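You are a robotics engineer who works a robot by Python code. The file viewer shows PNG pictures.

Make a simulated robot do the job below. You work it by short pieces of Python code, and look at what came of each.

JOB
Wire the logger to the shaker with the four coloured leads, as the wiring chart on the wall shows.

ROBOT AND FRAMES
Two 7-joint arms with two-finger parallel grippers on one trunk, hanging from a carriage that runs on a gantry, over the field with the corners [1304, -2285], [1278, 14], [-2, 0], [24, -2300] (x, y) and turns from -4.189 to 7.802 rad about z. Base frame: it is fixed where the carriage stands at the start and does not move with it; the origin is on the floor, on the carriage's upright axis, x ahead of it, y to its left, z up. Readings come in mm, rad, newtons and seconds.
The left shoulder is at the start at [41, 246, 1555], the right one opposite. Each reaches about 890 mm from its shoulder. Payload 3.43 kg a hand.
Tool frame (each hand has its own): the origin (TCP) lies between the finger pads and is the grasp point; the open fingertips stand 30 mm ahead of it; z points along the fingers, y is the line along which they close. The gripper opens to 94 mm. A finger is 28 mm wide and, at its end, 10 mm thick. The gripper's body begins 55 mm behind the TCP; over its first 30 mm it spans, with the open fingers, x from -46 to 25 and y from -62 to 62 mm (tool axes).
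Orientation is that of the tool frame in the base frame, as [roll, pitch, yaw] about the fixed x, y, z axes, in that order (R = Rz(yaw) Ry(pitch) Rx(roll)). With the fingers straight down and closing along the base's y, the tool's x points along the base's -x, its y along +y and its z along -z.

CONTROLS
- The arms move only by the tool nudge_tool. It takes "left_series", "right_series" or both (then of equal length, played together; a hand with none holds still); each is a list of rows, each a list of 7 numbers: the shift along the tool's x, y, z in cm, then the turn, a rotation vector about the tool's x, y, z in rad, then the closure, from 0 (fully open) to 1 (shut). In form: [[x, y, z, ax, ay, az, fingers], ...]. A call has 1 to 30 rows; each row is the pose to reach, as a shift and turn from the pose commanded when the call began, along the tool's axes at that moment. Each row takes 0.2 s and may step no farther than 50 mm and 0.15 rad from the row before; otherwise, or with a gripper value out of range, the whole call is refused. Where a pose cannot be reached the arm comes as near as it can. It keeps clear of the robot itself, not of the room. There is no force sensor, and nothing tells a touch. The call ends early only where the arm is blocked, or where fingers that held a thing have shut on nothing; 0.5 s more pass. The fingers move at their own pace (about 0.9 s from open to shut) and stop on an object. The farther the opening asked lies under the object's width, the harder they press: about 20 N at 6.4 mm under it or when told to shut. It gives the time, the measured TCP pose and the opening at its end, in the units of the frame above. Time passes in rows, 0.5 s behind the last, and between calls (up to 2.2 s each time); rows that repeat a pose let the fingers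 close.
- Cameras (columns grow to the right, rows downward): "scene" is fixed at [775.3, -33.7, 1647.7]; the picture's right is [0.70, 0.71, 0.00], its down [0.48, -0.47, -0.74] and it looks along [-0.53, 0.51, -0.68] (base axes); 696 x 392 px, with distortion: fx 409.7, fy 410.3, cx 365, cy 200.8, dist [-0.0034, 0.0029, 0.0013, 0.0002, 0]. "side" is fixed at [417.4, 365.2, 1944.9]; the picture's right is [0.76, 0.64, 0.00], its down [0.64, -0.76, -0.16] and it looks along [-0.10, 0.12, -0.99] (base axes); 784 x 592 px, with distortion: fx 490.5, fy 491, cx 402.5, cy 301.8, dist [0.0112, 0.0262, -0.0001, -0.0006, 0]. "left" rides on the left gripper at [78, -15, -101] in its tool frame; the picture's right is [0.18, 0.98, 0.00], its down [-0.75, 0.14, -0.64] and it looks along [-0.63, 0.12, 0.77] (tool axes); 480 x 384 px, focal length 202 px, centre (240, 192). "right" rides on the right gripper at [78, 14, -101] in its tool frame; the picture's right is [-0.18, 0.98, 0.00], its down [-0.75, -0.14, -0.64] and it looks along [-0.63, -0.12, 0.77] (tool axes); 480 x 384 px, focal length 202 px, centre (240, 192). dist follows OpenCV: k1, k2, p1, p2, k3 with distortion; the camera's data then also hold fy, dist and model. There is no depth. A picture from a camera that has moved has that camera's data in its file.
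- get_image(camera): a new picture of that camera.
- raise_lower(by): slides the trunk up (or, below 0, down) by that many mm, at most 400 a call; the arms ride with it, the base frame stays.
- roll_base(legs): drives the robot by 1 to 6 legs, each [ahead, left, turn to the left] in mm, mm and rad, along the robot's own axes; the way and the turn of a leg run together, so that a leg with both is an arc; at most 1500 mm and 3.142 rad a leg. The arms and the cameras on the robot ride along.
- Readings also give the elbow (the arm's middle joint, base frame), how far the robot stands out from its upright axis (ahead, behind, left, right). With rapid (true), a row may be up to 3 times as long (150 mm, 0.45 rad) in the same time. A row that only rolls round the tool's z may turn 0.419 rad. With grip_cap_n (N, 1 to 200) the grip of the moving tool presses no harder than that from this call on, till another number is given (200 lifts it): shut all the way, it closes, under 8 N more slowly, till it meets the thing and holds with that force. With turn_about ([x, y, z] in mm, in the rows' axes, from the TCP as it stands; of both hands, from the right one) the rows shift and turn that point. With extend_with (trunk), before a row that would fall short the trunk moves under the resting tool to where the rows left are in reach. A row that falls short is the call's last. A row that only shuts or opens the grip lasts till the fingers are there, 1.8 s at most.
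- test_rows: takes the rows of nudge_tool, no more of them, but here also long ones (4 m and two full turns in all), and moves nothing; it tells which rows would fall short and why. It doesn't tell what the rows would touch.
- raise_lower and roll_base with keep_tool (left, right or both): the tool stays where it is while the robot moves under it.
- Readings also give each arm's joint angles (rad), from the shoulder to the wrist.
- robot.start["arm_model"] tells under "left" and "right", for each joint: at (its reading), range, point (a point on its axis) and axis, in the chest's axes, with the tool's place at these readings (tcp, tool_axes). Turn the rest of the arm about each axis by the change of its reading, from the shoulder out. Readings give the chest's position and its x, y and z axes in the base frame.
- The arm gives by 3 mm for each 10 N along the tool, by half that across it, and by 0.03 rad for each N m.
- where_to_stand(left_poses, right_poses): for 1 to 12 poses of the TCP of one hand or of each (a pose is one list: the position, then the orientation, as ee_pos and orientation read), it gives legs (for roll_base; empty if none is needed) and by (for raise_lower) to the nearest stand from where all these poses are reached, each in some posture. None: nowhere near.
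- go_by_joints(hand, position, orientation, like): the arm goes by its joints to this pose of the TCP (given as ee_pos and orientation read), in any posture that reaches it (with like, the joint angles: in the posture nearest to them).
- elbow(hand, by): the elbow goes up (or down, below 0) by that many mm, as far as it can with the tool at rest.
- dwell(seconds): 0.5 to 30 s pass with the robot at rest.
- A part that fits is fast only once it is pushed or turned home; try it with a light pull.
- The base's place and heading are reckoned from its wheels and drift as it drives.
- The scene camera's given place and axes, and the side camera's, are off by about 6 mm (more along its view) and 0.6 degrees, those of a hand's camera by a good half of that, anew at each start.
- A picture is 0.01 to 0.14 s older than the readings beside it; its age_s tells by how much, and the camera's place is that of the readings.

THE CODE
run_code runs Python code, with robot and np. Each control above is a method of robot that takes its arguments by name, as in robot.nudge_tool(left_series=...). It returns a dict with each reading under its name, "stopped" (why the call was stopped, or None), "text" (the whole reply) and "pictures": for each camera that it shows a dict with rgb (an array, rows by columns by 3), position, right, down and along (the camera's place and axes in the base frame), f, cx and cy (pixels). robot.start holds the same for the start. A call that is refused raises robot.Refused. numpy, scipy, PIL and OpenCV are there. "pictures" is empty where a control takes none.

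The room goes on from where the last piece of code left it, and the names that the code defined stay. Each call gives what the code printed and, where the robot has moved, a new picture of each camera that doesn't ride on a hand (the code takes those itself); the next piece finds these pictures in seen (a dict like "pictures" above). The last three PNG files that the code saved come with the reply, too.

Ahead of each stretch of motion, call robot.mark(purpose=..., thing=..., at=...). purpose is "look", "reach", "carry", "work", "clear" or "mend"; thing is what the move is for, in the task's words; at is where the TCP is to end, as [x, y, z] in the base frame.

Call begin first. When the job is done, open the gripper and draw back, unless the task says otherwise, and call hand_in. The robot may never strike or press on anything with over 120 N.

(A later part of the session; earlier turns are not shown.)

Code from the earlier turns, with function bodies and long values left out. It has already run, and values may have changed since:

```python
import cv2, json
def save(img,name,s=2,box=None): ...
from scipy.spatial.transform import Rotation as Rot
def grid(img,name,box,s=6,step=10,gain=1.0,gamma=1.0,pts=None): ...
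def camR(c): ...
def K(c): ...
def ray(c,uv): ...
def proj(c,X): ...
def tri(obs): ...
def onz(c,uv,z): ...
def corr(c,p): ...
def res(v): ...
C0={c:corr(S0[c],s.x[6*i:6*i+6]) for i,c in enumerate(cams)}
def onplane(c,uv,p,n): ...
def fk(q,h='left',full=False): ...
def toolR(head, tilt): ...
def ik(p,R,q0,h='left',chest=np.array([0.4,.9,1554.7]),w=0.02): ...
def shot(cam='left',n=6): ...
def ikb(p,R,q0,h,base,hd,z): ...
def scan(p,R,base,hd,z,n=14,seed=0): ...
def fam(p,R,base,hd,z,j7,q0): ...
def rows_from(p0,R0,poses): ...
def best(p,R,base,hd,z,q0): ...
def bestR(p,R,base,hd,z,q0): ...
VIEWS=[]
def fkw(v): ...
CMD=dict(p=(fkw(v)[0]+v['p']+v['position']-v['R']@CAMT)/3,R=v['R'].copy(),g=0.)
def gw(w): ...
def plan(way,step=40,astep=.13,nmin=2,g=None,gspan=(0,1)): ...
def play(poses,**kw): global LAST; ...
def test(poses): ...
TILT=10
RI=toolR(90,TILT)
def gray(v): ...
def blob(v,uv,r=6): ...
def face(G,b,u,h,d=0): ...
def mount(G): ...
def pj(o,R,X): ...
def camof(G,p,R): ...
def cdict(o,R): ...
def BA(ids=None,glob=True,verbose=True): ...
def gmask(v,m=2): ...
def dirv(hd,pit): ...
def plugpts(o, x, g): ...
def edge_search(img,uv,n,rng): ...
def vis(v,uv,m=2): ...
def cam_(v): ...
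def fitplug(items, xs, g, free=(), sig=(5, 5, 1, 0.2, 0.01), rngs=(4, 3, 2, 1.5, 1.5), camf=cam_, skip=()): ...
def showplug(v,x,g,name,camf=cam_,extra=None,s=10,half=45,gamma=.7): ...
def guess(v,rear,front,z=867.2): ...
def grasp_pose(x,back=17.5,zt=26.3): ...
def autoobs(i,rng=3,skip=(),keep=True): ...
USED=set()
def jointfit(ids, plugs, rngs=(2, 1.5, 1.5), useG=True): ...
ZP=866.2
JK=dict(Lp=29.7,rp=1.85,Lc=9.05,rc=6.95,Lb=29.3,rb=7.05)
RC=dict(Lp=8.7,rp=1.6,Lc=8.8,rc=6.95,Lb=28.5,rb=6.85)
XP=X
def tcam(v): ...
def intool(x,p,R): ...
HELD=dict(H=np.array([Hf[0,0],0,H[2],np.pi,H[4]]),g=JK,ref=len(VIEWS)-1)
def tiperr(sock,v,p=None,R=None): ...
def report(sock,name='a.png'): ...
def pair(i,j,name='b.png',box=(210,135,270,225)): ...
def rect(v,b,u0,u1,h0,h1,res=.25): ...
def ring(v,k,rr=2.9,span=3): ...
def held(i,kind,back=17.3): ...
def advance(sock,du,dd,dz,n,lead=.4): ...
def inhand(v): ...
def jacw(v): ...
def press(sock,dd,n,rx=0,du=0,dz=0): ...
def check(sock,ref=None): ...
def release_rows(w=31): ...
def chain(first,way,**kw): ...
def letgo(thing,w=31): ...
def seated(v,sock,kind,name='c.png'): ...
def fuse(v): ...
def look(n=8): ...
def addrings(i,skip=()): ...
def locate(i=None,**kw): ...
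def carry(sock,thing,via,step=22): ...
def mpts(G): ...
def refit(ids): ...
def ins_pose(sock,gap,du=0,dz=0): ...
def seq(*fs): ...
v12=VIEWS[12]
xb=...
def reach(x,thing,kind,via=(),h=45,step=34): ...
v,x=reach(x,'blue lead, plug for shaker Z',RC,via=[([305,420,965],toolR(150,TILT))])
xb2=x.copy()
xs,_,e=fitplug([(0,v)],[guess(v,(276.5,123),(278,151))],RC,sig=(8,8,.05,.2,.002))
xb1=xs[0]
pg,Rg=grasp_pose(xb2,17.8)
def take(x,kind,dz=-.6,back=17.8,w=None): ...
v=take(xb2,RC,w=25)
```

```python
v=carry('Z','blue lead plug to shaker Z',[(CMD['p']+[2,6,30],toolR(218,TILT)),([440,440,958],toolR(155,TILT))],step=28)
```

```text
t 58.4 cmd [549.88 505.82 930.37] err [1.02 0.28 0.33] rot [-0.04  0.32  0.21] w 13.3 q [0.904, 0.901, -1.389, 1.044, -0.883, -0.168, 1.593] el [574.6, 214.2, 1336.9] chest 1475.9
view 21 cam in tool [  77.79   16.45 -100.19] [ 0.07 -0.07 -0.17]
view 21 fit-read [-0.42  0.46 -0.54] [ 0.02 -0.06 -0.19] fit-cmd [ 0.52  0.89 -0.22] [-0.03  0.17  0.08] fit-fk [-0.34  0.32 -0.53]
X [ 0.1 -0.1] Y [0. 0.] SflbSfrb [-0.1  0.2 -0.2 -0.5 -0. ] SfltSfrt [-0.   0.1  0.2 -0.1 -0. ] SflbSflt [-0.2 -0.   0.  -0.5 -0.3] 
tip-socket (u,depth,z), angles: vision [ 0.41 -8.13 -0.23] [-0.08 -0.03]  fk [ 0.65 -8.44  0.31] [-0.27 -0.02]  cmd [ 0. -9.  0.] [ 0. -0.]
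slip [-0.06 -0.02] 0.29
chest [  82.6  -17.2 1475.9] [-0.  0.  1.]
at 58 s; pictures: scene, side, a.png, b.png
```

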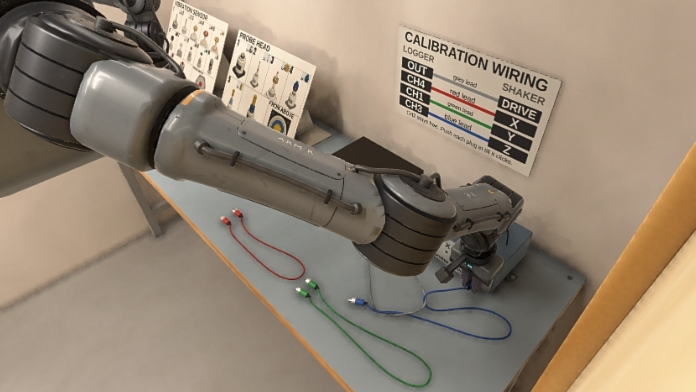

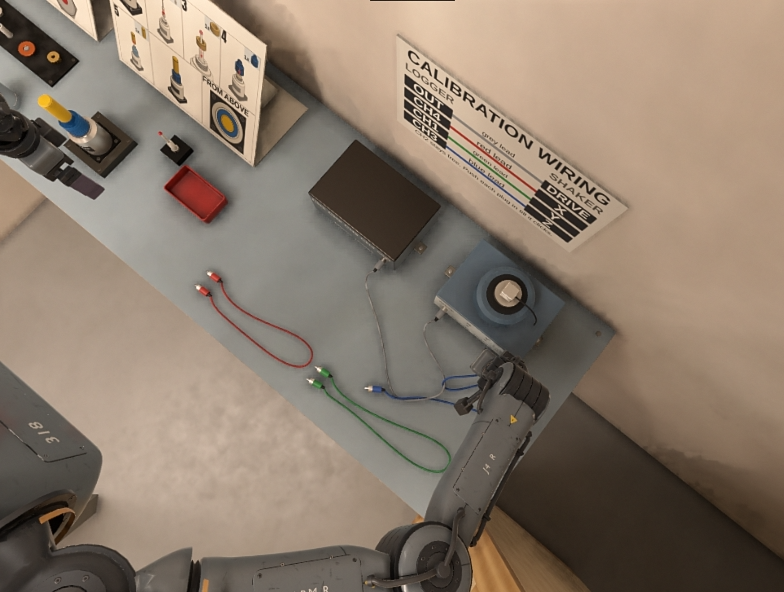

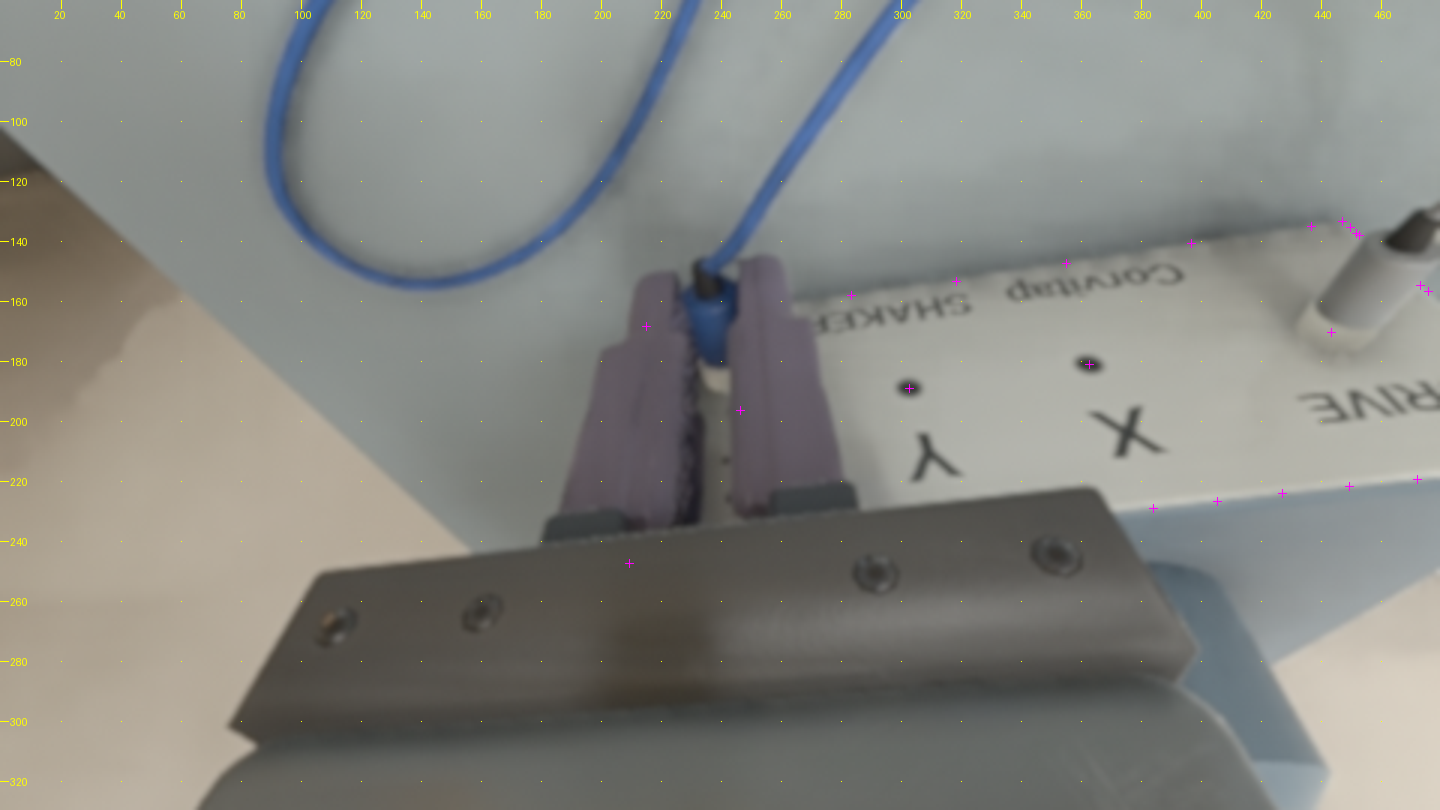

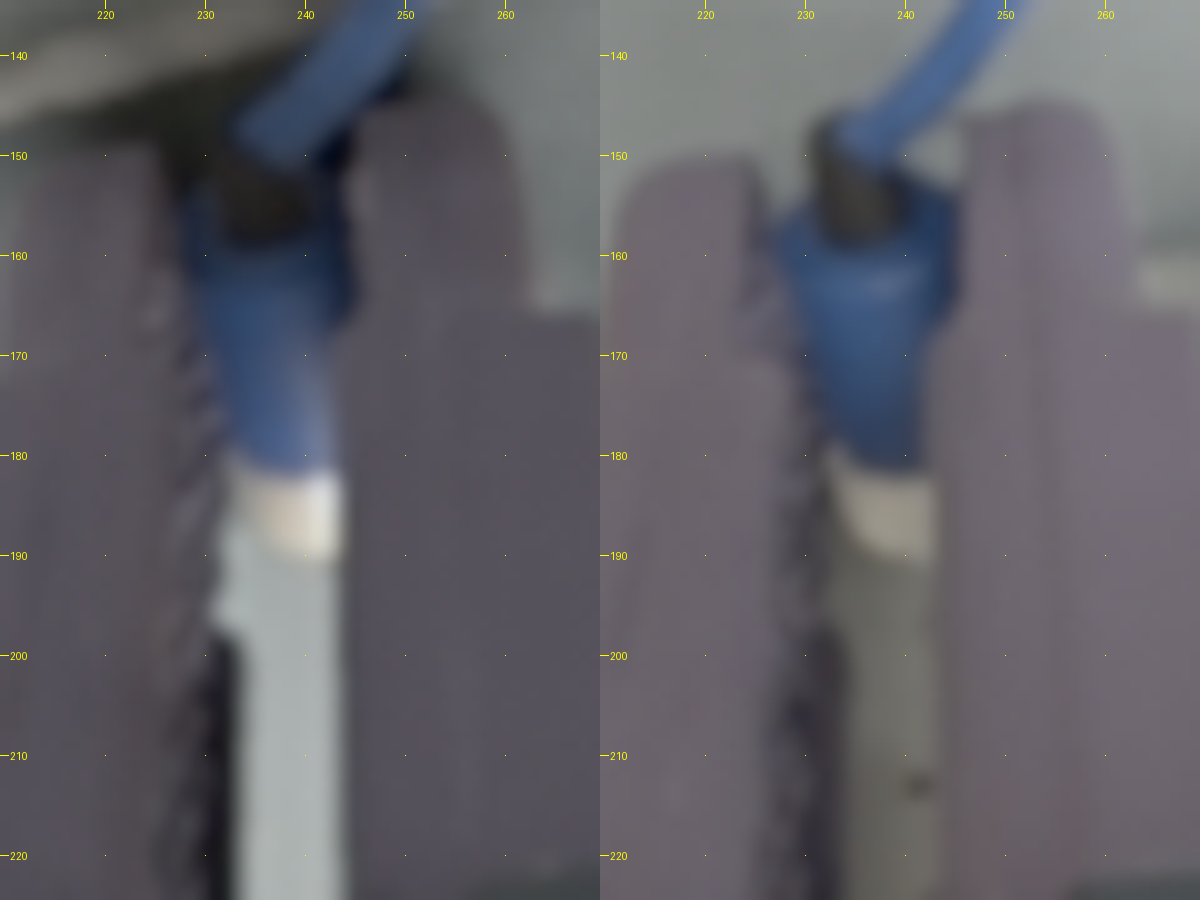

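```python
def feed(sock,thing,over=3):
    v=VIEWS[-1];e,a=tiperr(sock,v);assert abs(e[0])<3 and abs(e[2])<3
    full=HELD['g']['Lp']+1.3
    robot.mark(purpose='work',thing=thing,at=ins_pose(sock,-full)[0].tolist())
    HELD['off']=e[1]-tiperr(sock,v,*v['cmd'])[0][1]
    play(seq(lambda:press(sock,-e[1]-2,2,0,du=-e[0],dz=-e[2]),lambda:press(sock,2+full+over,6,.3,dz=.1)));USED.add(sock)
    v=check(sock);print('trunk tilt',v['cax'][2].round(4).tolist());return v
v=feed('Z','push blue plug into shaker Z')
```

```text
t 60.4 cmd [549.22 526.8  930.68] err [ 1.38 -7.8   0.42] rot [-0.91  0.02  0.16] w 13.3 q [0.932, 0.848, -1.391, 0.955, -0.906, -0.154, 1.566] el [559.7, 225.5, 1333.3] chest 1475.0
view 22 cam in tool [ 77.    15.73 -99.9 ] [ 0.11 -0.25  0.01]
view 22 fit-read [-0.25  0.61 -0.12] [ 0.04 -0.01 -0.22] fit-cmd [ 0.75 -6.64 -0.14] [-0.78 -0.05 -0.07] fit-fk [0.14 0.06 0.32]
X [ 0.1 -0.1] Y [ 0.  -0.1] SflbSfrb [-0.1 -0.3  0.1  0.4 -0.2] SfltSfrt [ 0.2  0.1  0.3  0.2 -0. ] SflbSflt [-0.  -0.2 -0.3 -0.3 -0.2] 
tip-socket (u,depth,z), angles: vision [ 0.32  5.13 -0.1 ] [ 0.07 -0.48]  fk [ 0.07  5.08 -0.41] [-0.16 -0.48]  cmd [-0.41 12.13  0.48] [-0.   0.3]
slip [-0.52  0.17] 0.37
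chest [  82.   -17.6 1475. ] [-0.  0.  1.]
trunk tilt [-0.0001, 0.0015, 1.0]
at 60 s; pictures: scene, side, a.png, b.png
```

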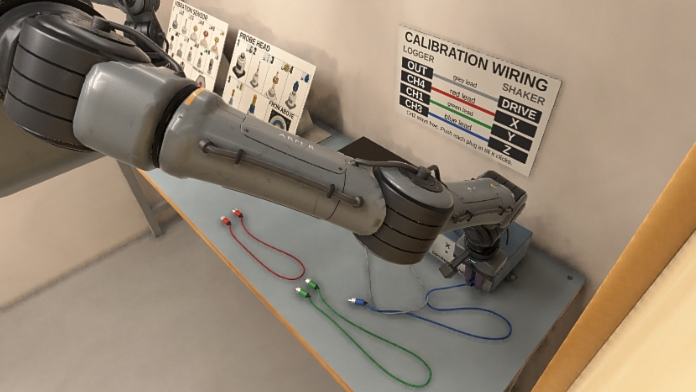

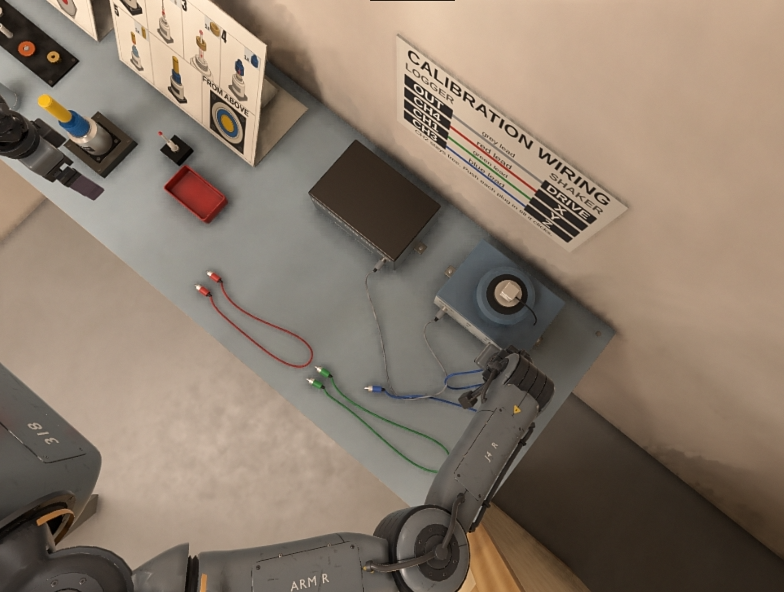

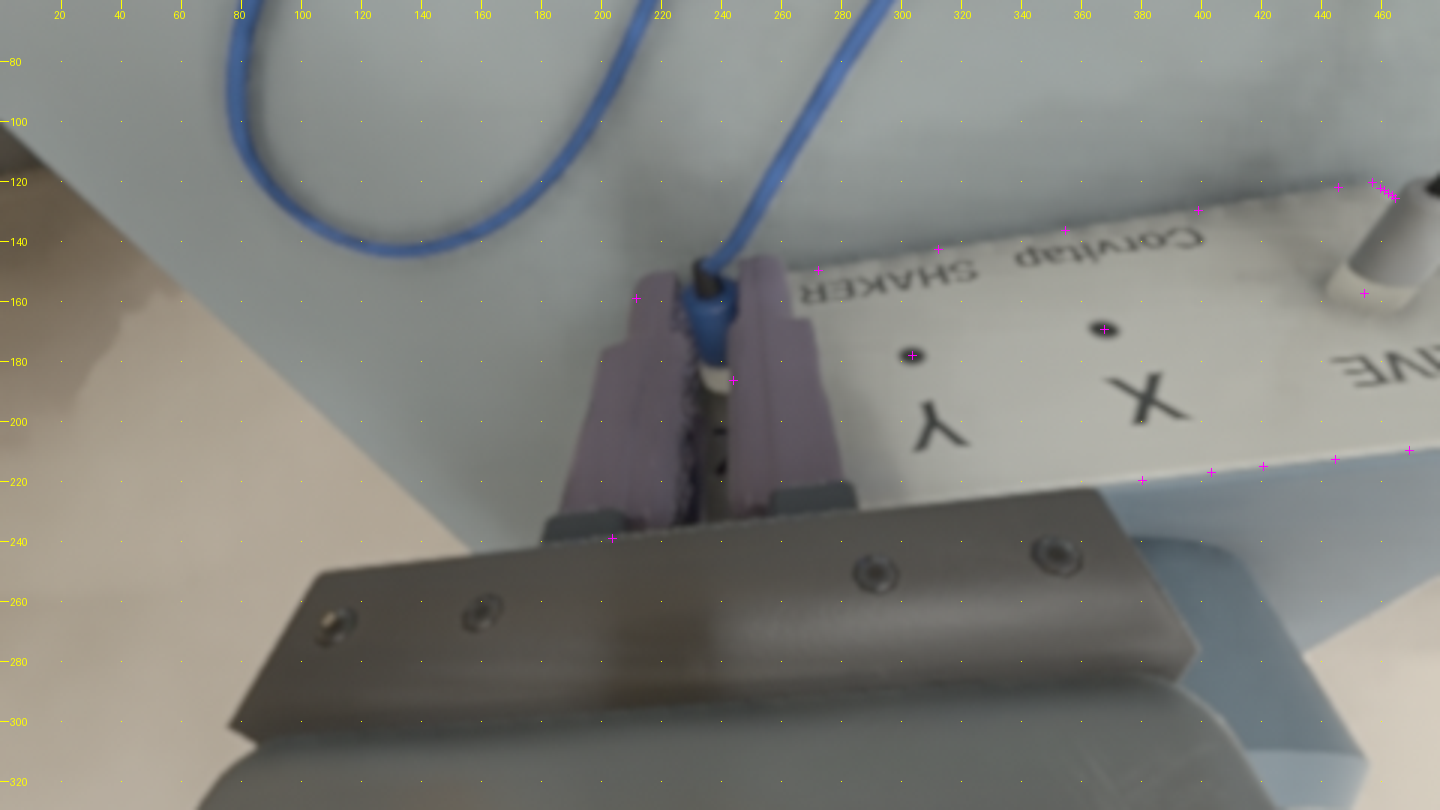

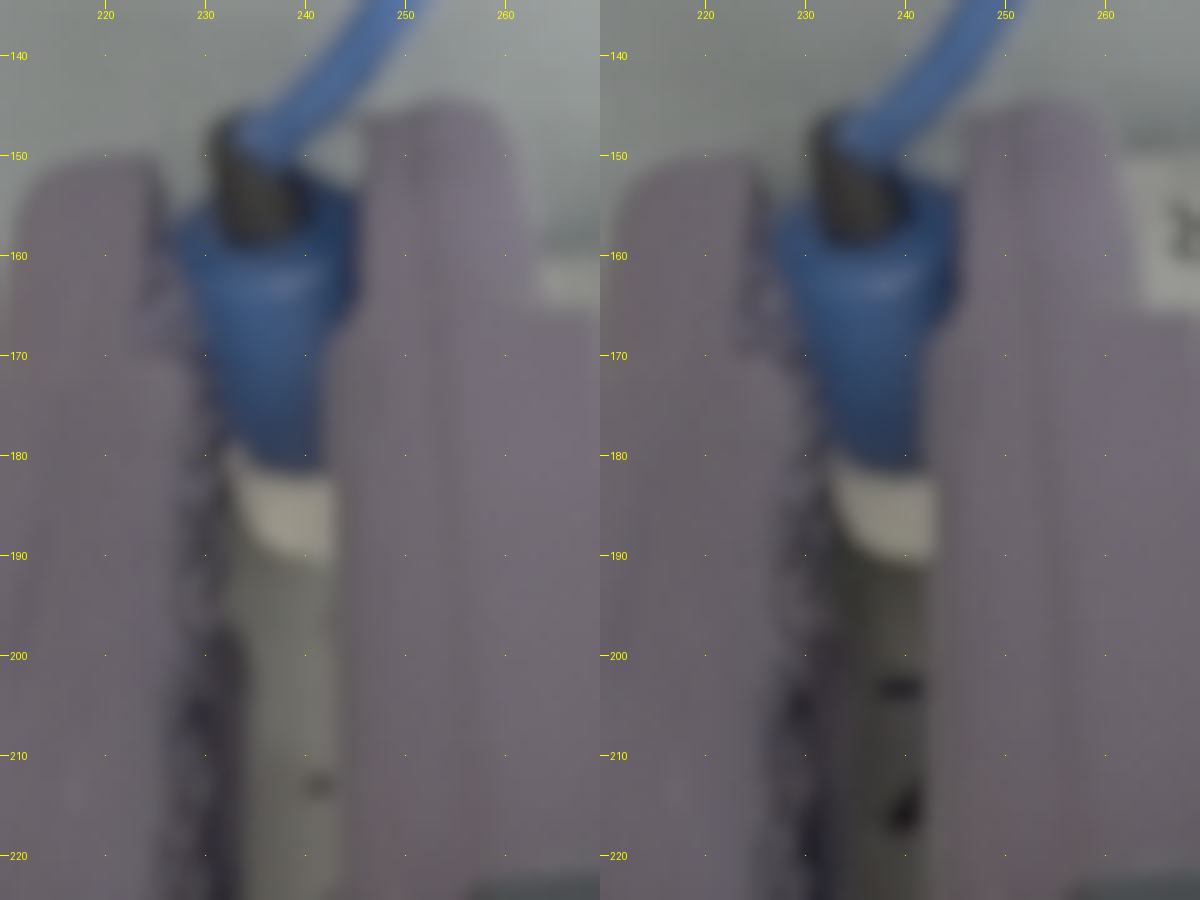

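```python
play(press('Z',8.5,4,1.0,du=-.3,dz=.2));v=check('Z');print('trunk tilt',v['cax'][2].round(4).tolist())
```

```text
t 61.4 cmd [548.82 534.85 930.8 ] err [ -0.22 -10.95  -1.  ] rot [-1.45 -0.09  0.26] w 13.3 q [0.937, 0.834, -1.391, 0.932, -0.902, -0.152, 1.557] el [558.9, 230.9, 1333.1] chest 1474.8
view 23 cam in tool [  77.29   14.21 -102.97] [ 0.18 -0.05 -0.03]
view 23 fit-read [0.05 0.07 0.92] [-0.02  0.03 -0.2 ] fit-cmd [  1.01 -10.69  -0.18] [-1.5  -0.17  0.01] fit-fk [-1.13 -0.11  1.02]
X [ 0.1 -0.1] Y [-0.  -0.1] SflbSfrb [-0.2 -0.1  0.1  0.1 -0.4] SfltSfrt [0.3 0.3 0.2 0.1 0.2] SflbSflt [-0.  -0.1 -0.3 -0.5] 
tip-socket (u,depth,z), angles: vision [0.23 9.25 0.13] [-0.01 -0.2 ]  fk [ 1.31  9.36 -0.88] [-0.15 -0.17]  cmd [-0.71 20.62  1.15] [-0.   1.3]
slip [-0.47  0.15] 0.37
chest [  83.2  -18.3 1474.8] [-0.  0.  1.]
trunk tilt [-0.0003, 0.0023, 1.0]
at 61 s; pictures: scene, side, a.png, b.png
```

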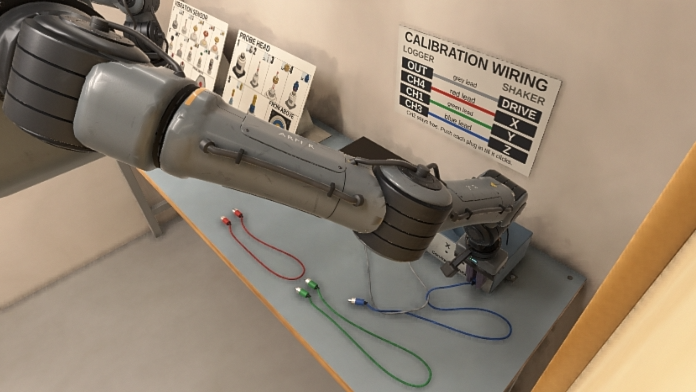

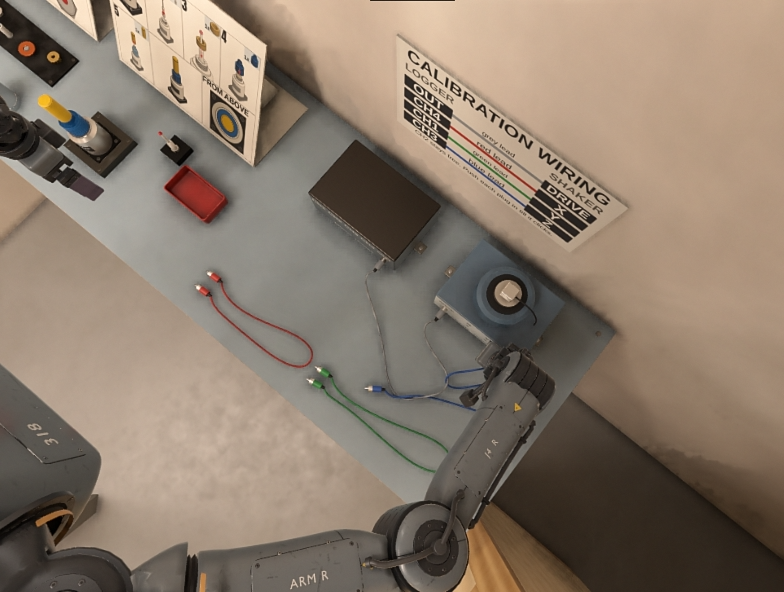

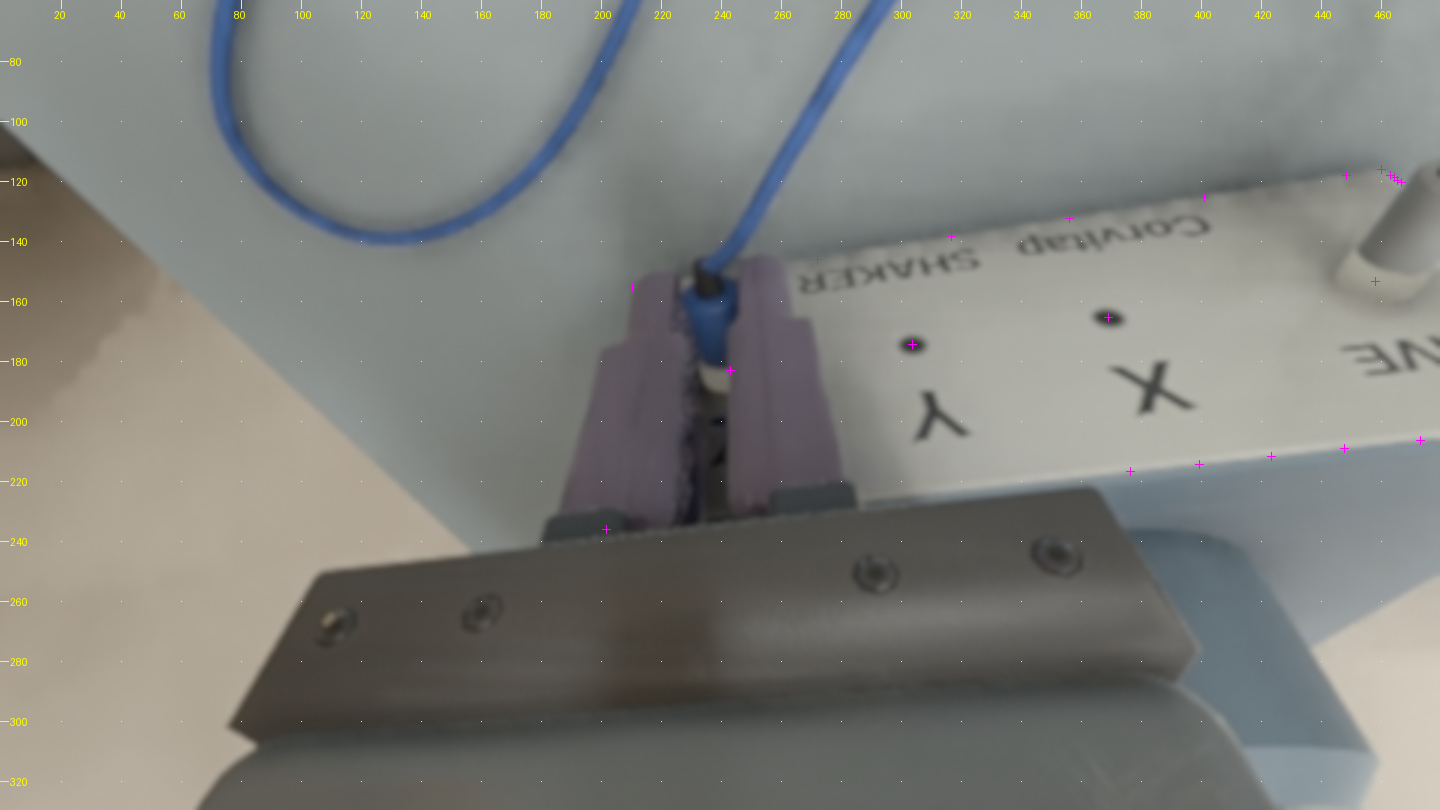

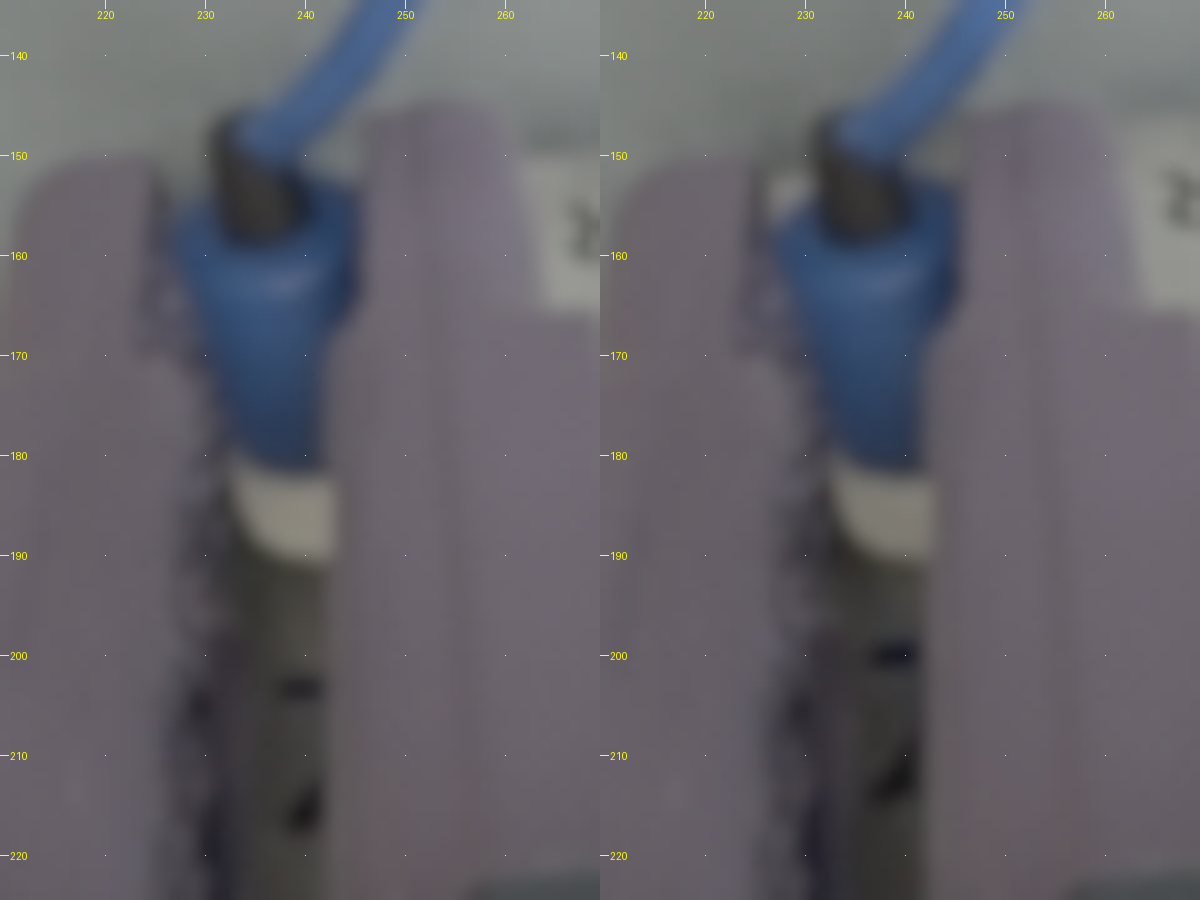

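```python
def tug(sock,thing,extra=2.5):
    v=VIEWS[-1];e,a=tiperr(sock,v);ec,ac=tiperr(sock,v,*v['cmd']);lag=ec[1]+HELD['off']-e[1]
    robot.mark(purpose='work',thing=thing,at=v['P'].tolist())
    fs=[lambda:press(sock,extra,2,.12*extra)] if extra else []
    play(seq(*fs,lambda:press(sock,-(lag+extra+4),5,-(ac[1]+.12*extra+.5),dz=-.3)))
    v=check(sock);print('trunk tilt',v['cax'][2].round(4).tolist(),'depth change',tiperr(sock,v)[0][1]-e[1]);return v
v=tug('Z','seat blue plug in Z and try it with a light pull')
```

```text
t 63.1 cmd [549.01 519.42 930.64] err [-0.71  4.38 -0.94] rot [ 0.58 -0.26 -0.17] w 13.3 q [0.922, 0.85, -1.382, 0.96, -0.897, -0.166, 1.569] el [558.4, 228.6, 1328.7] chest 1474.9
view 24 cam in tool [  76.54   14.65 -100.01] [ 0.18 -0.14 -0.05]
view 24 fit-read [-0.09  0.93  0.64] [ 0.01  0.05 -0.17] fit-cmd [ 0.4   4.75 -0.4 ] [ 0.57 -0.31 -0.36] fit-fk [-1.3   1.5   0.73]
X [ 0.1 -0.1] Y [-0.1 -0.1] SflbSfrb [-0.2  0.1 -0.  -0.1 -0.2] SfltSfrt [0.2 0.3 0.2 0.2 0.2] SflbSflt [-0.2 -0.2 -0.2 -0.1] 
tip-socket (u,depth,z), angles: vision [ 0.09  9.38 -0.09] [0.36 0.07]  fk [ 1.31  7.84 -0.86] [0.2 0. ]  cmd [-0.71  4.39 -0.  ] [-0.  -0.5]
slip [-0.44  0.16] 0.38
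chest [  82.7  -16.3 1474.9] [-0. -0.  1.]
trunk tilt [-0.0001, -0.0007, 1.0] depth change 0.13011869235563545
at 63 s; pictures: scene, side, a.png, b.png
```

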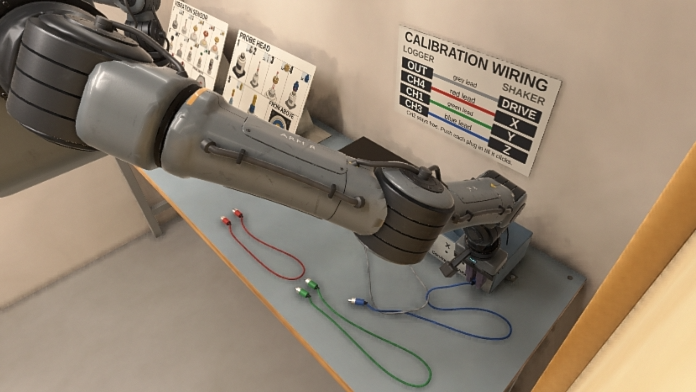

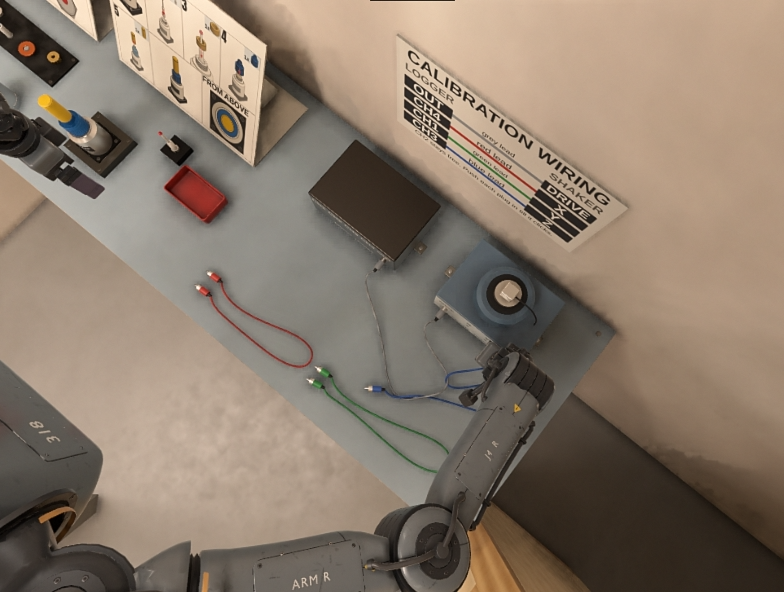

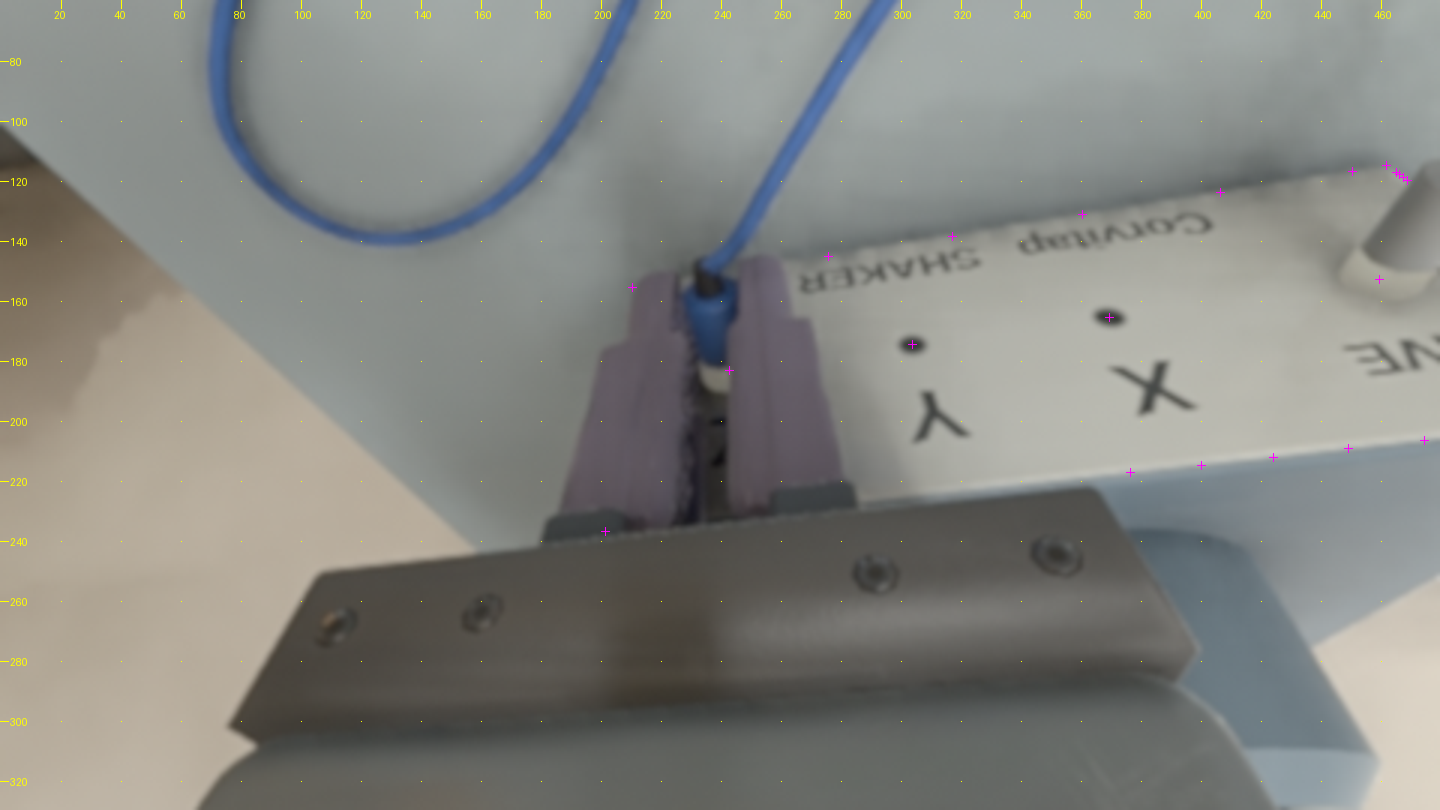

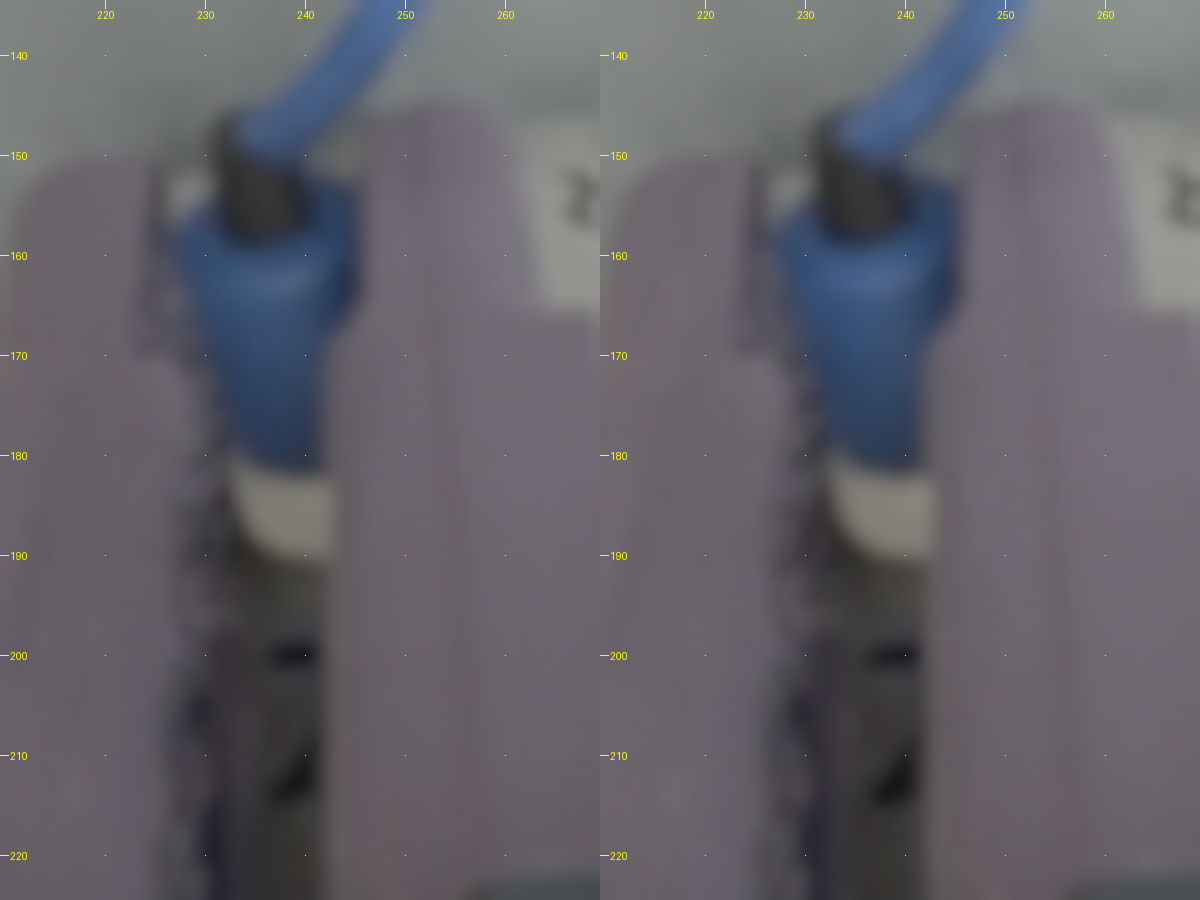

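```python
def side2w(uv,z=871.7):
    p=onz(C0['side'],uv,z);return np.array([363.1,545.6,-4.8])+Rot.from_euler('z',.012).as_matrix()@(p-[364.4,540,0])
def side_plug(img,uv,ch):
    a=img.astype(float);y,x=np.mgrid[uv[1]-13:uv[1]+14,uv[0]-13:uv[0]+14];c=a[y,x];m=c[...,ch]-np.delete(c,ch,-1).max(-1)
    m=cv2.morphologyEx((m>.45*m.max()).astype(np.uint8),cv2.MORPH_OPEN,np.ones((4,4),np.uint8),anchor=(1,1))
    return m
sd=shot('side');grid(sd['rgb'],'c.png',(300,355,400,410),10)
print(side2w((377,391.5)),XP['b1'][:3]-18.6*dirv(XP['b1'][3],0))
letgo('blue plug in Z')
v,x=reach(xb1+[-3,-1,0,0,0],'blue lead, plug for logger CH3',RC,via=[([470,410,962],toolR(150,TILT))])
```

```text
[397.42 315.65 866.9 ] [396.57 314.74 866.94]
t 63.9 cmd [549.01 519.42 930.64] err [ 0.39 -0.12 -0.54] rot [ 0.35  0.09 -0.23] w 31.4 q [0.92, 0.855, -1.379, 0.969, -0.902, -0.162, 1.573] el [563.7, 224.3, 1332.4] chest 1475.3
t 69.6 cmd [398.7  323.59 937.15] err [-1.   -0.79 -0.65] rot [ 0.14 -0.15 -0.1 ] w 31.4 q [0.962, 1.051, -1.693, 1.737, -0.948, -0.218, 0.016] el [606.4, 184.4, 1356.5] chest 1475.8
view 25 cam in tool [  79.32   13.03 -102.81] [-0.03 -0.01 -0.01]
ring CH3 [-120.41   41.88] 5.1
ring CH2 [-166.09   42.06] 3.2
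ring CH1 [-212.09   43.65] 2.7
view 25 fit-read [0.09 0.43 0.17] [-0.04 -0.03  0.02] fit-cmd [-0.12  0.21  0.02] [ 0.12 -0.25 -0.1 ] fit-fk [-0.7  -0.14 -0.33]
CH3 [0.  0.1] LflbLfrb [-0.2 -0.  -0.2  0.1 -0. ] LflbLflt [-0.   0.1 -0.1 -0.2 -0.2] 
[[376.25 307.38 866.94 216.18   0.01]] 0.42471334115337794
at 70 s; pictures: scene, side, c.png, a.png, b.png
```

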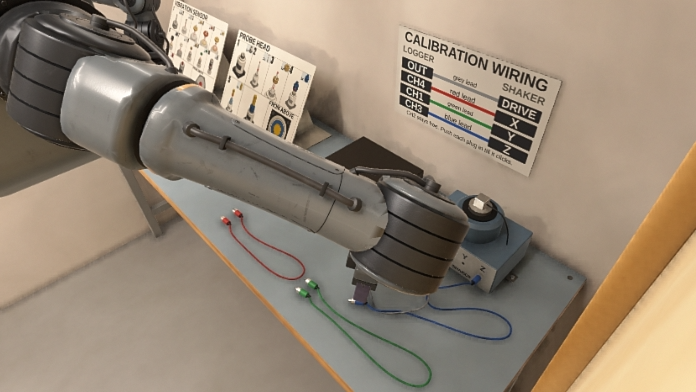

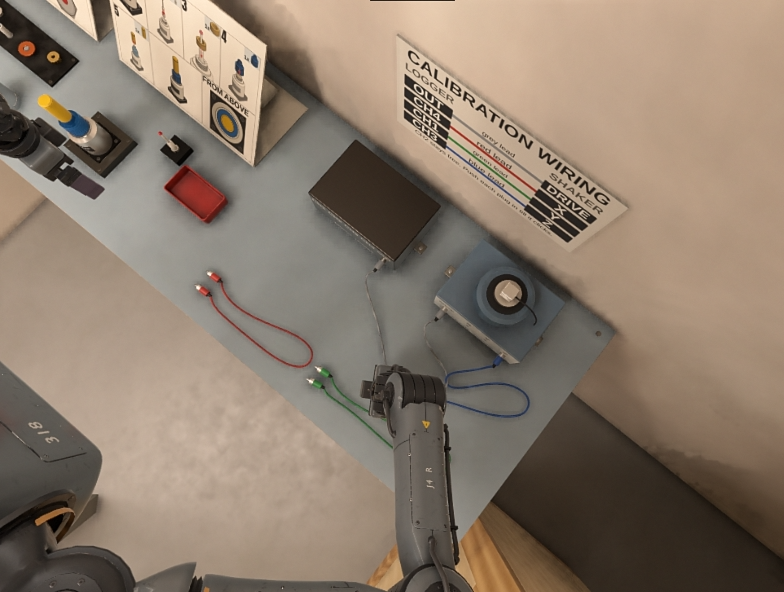

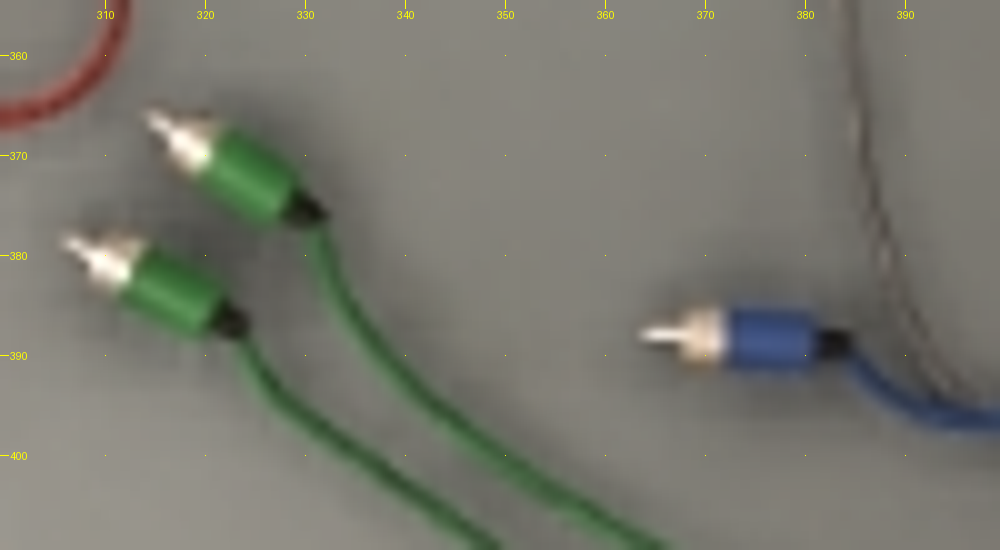

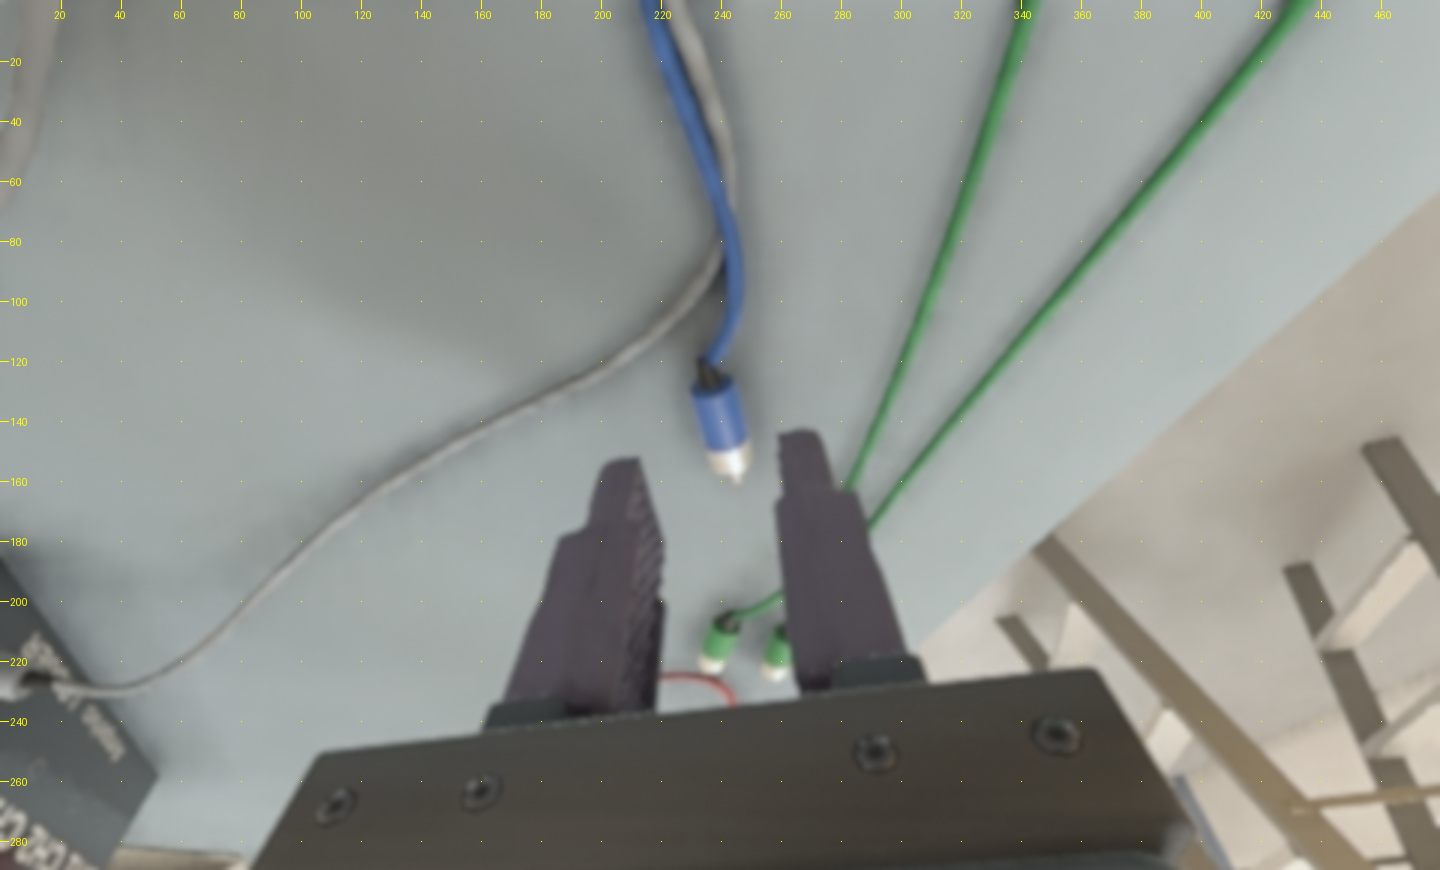

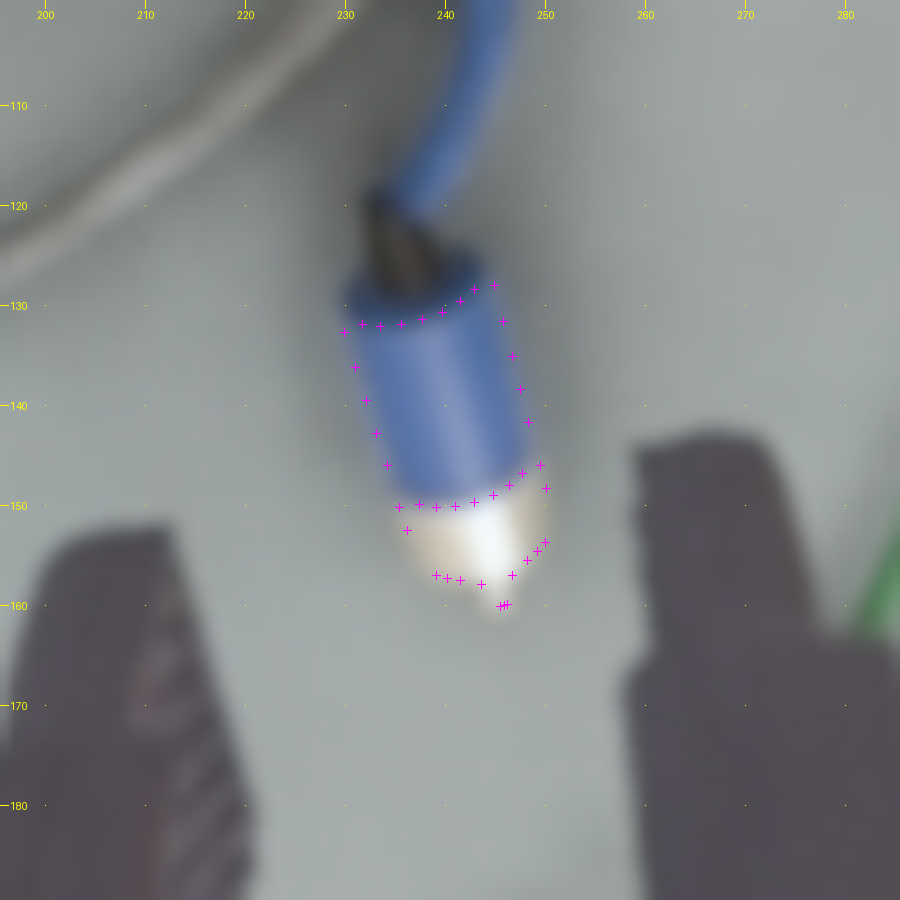

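```python
pg,Rg=grasp_pose(x,17.8)
gc=np.array([Rg.T@(onz(v['cam'],uv,862)-pg) for uv in [(200,123.3),(210,117.3),(220,109.5)]]);print(gc)
assert all(q[0]>16.5 or abs(q[1])>27 for q in gc)
v=take(x,RC,w=25)
```

```text
[[ 20.   -30.49  27.79]
 [ 23.1  -20.16  27.24]
 [ 27.53  -9.8   26.46]]
t 71.6 cmd [394.31 320.58 892.24] err [-1.41  0.62  0.26] rot [ 0.11 -0.1  -0.01] w 13.2 q [0.923, 0.967, -1.756, 1.616, -0.857, -0.209, -0.08] el [591.3, 195.7, 1340.1] chest 1474.9
view 26 cam in tool [ 77.47  14.81 -99.84] [-0.02 -0.13  0.02]
view 26 fit-read [-0.24  0.   -0.37] [-0.01  0.01  0.03] fit-cmd [-1.01 -0.18 -0.16] [ 0.07 -0.11 -0.02] fit-fk [-0.88  0.8  -0.33]
LflbLflt [-0.   0.1  0.1  0.  -0. ] 
held [-16.87   0.    28.45 180.01   9.87] y 0.26438259604992914 0.13159825695481076
at 72 s; pictures: scene, side, b.png, a.png
```

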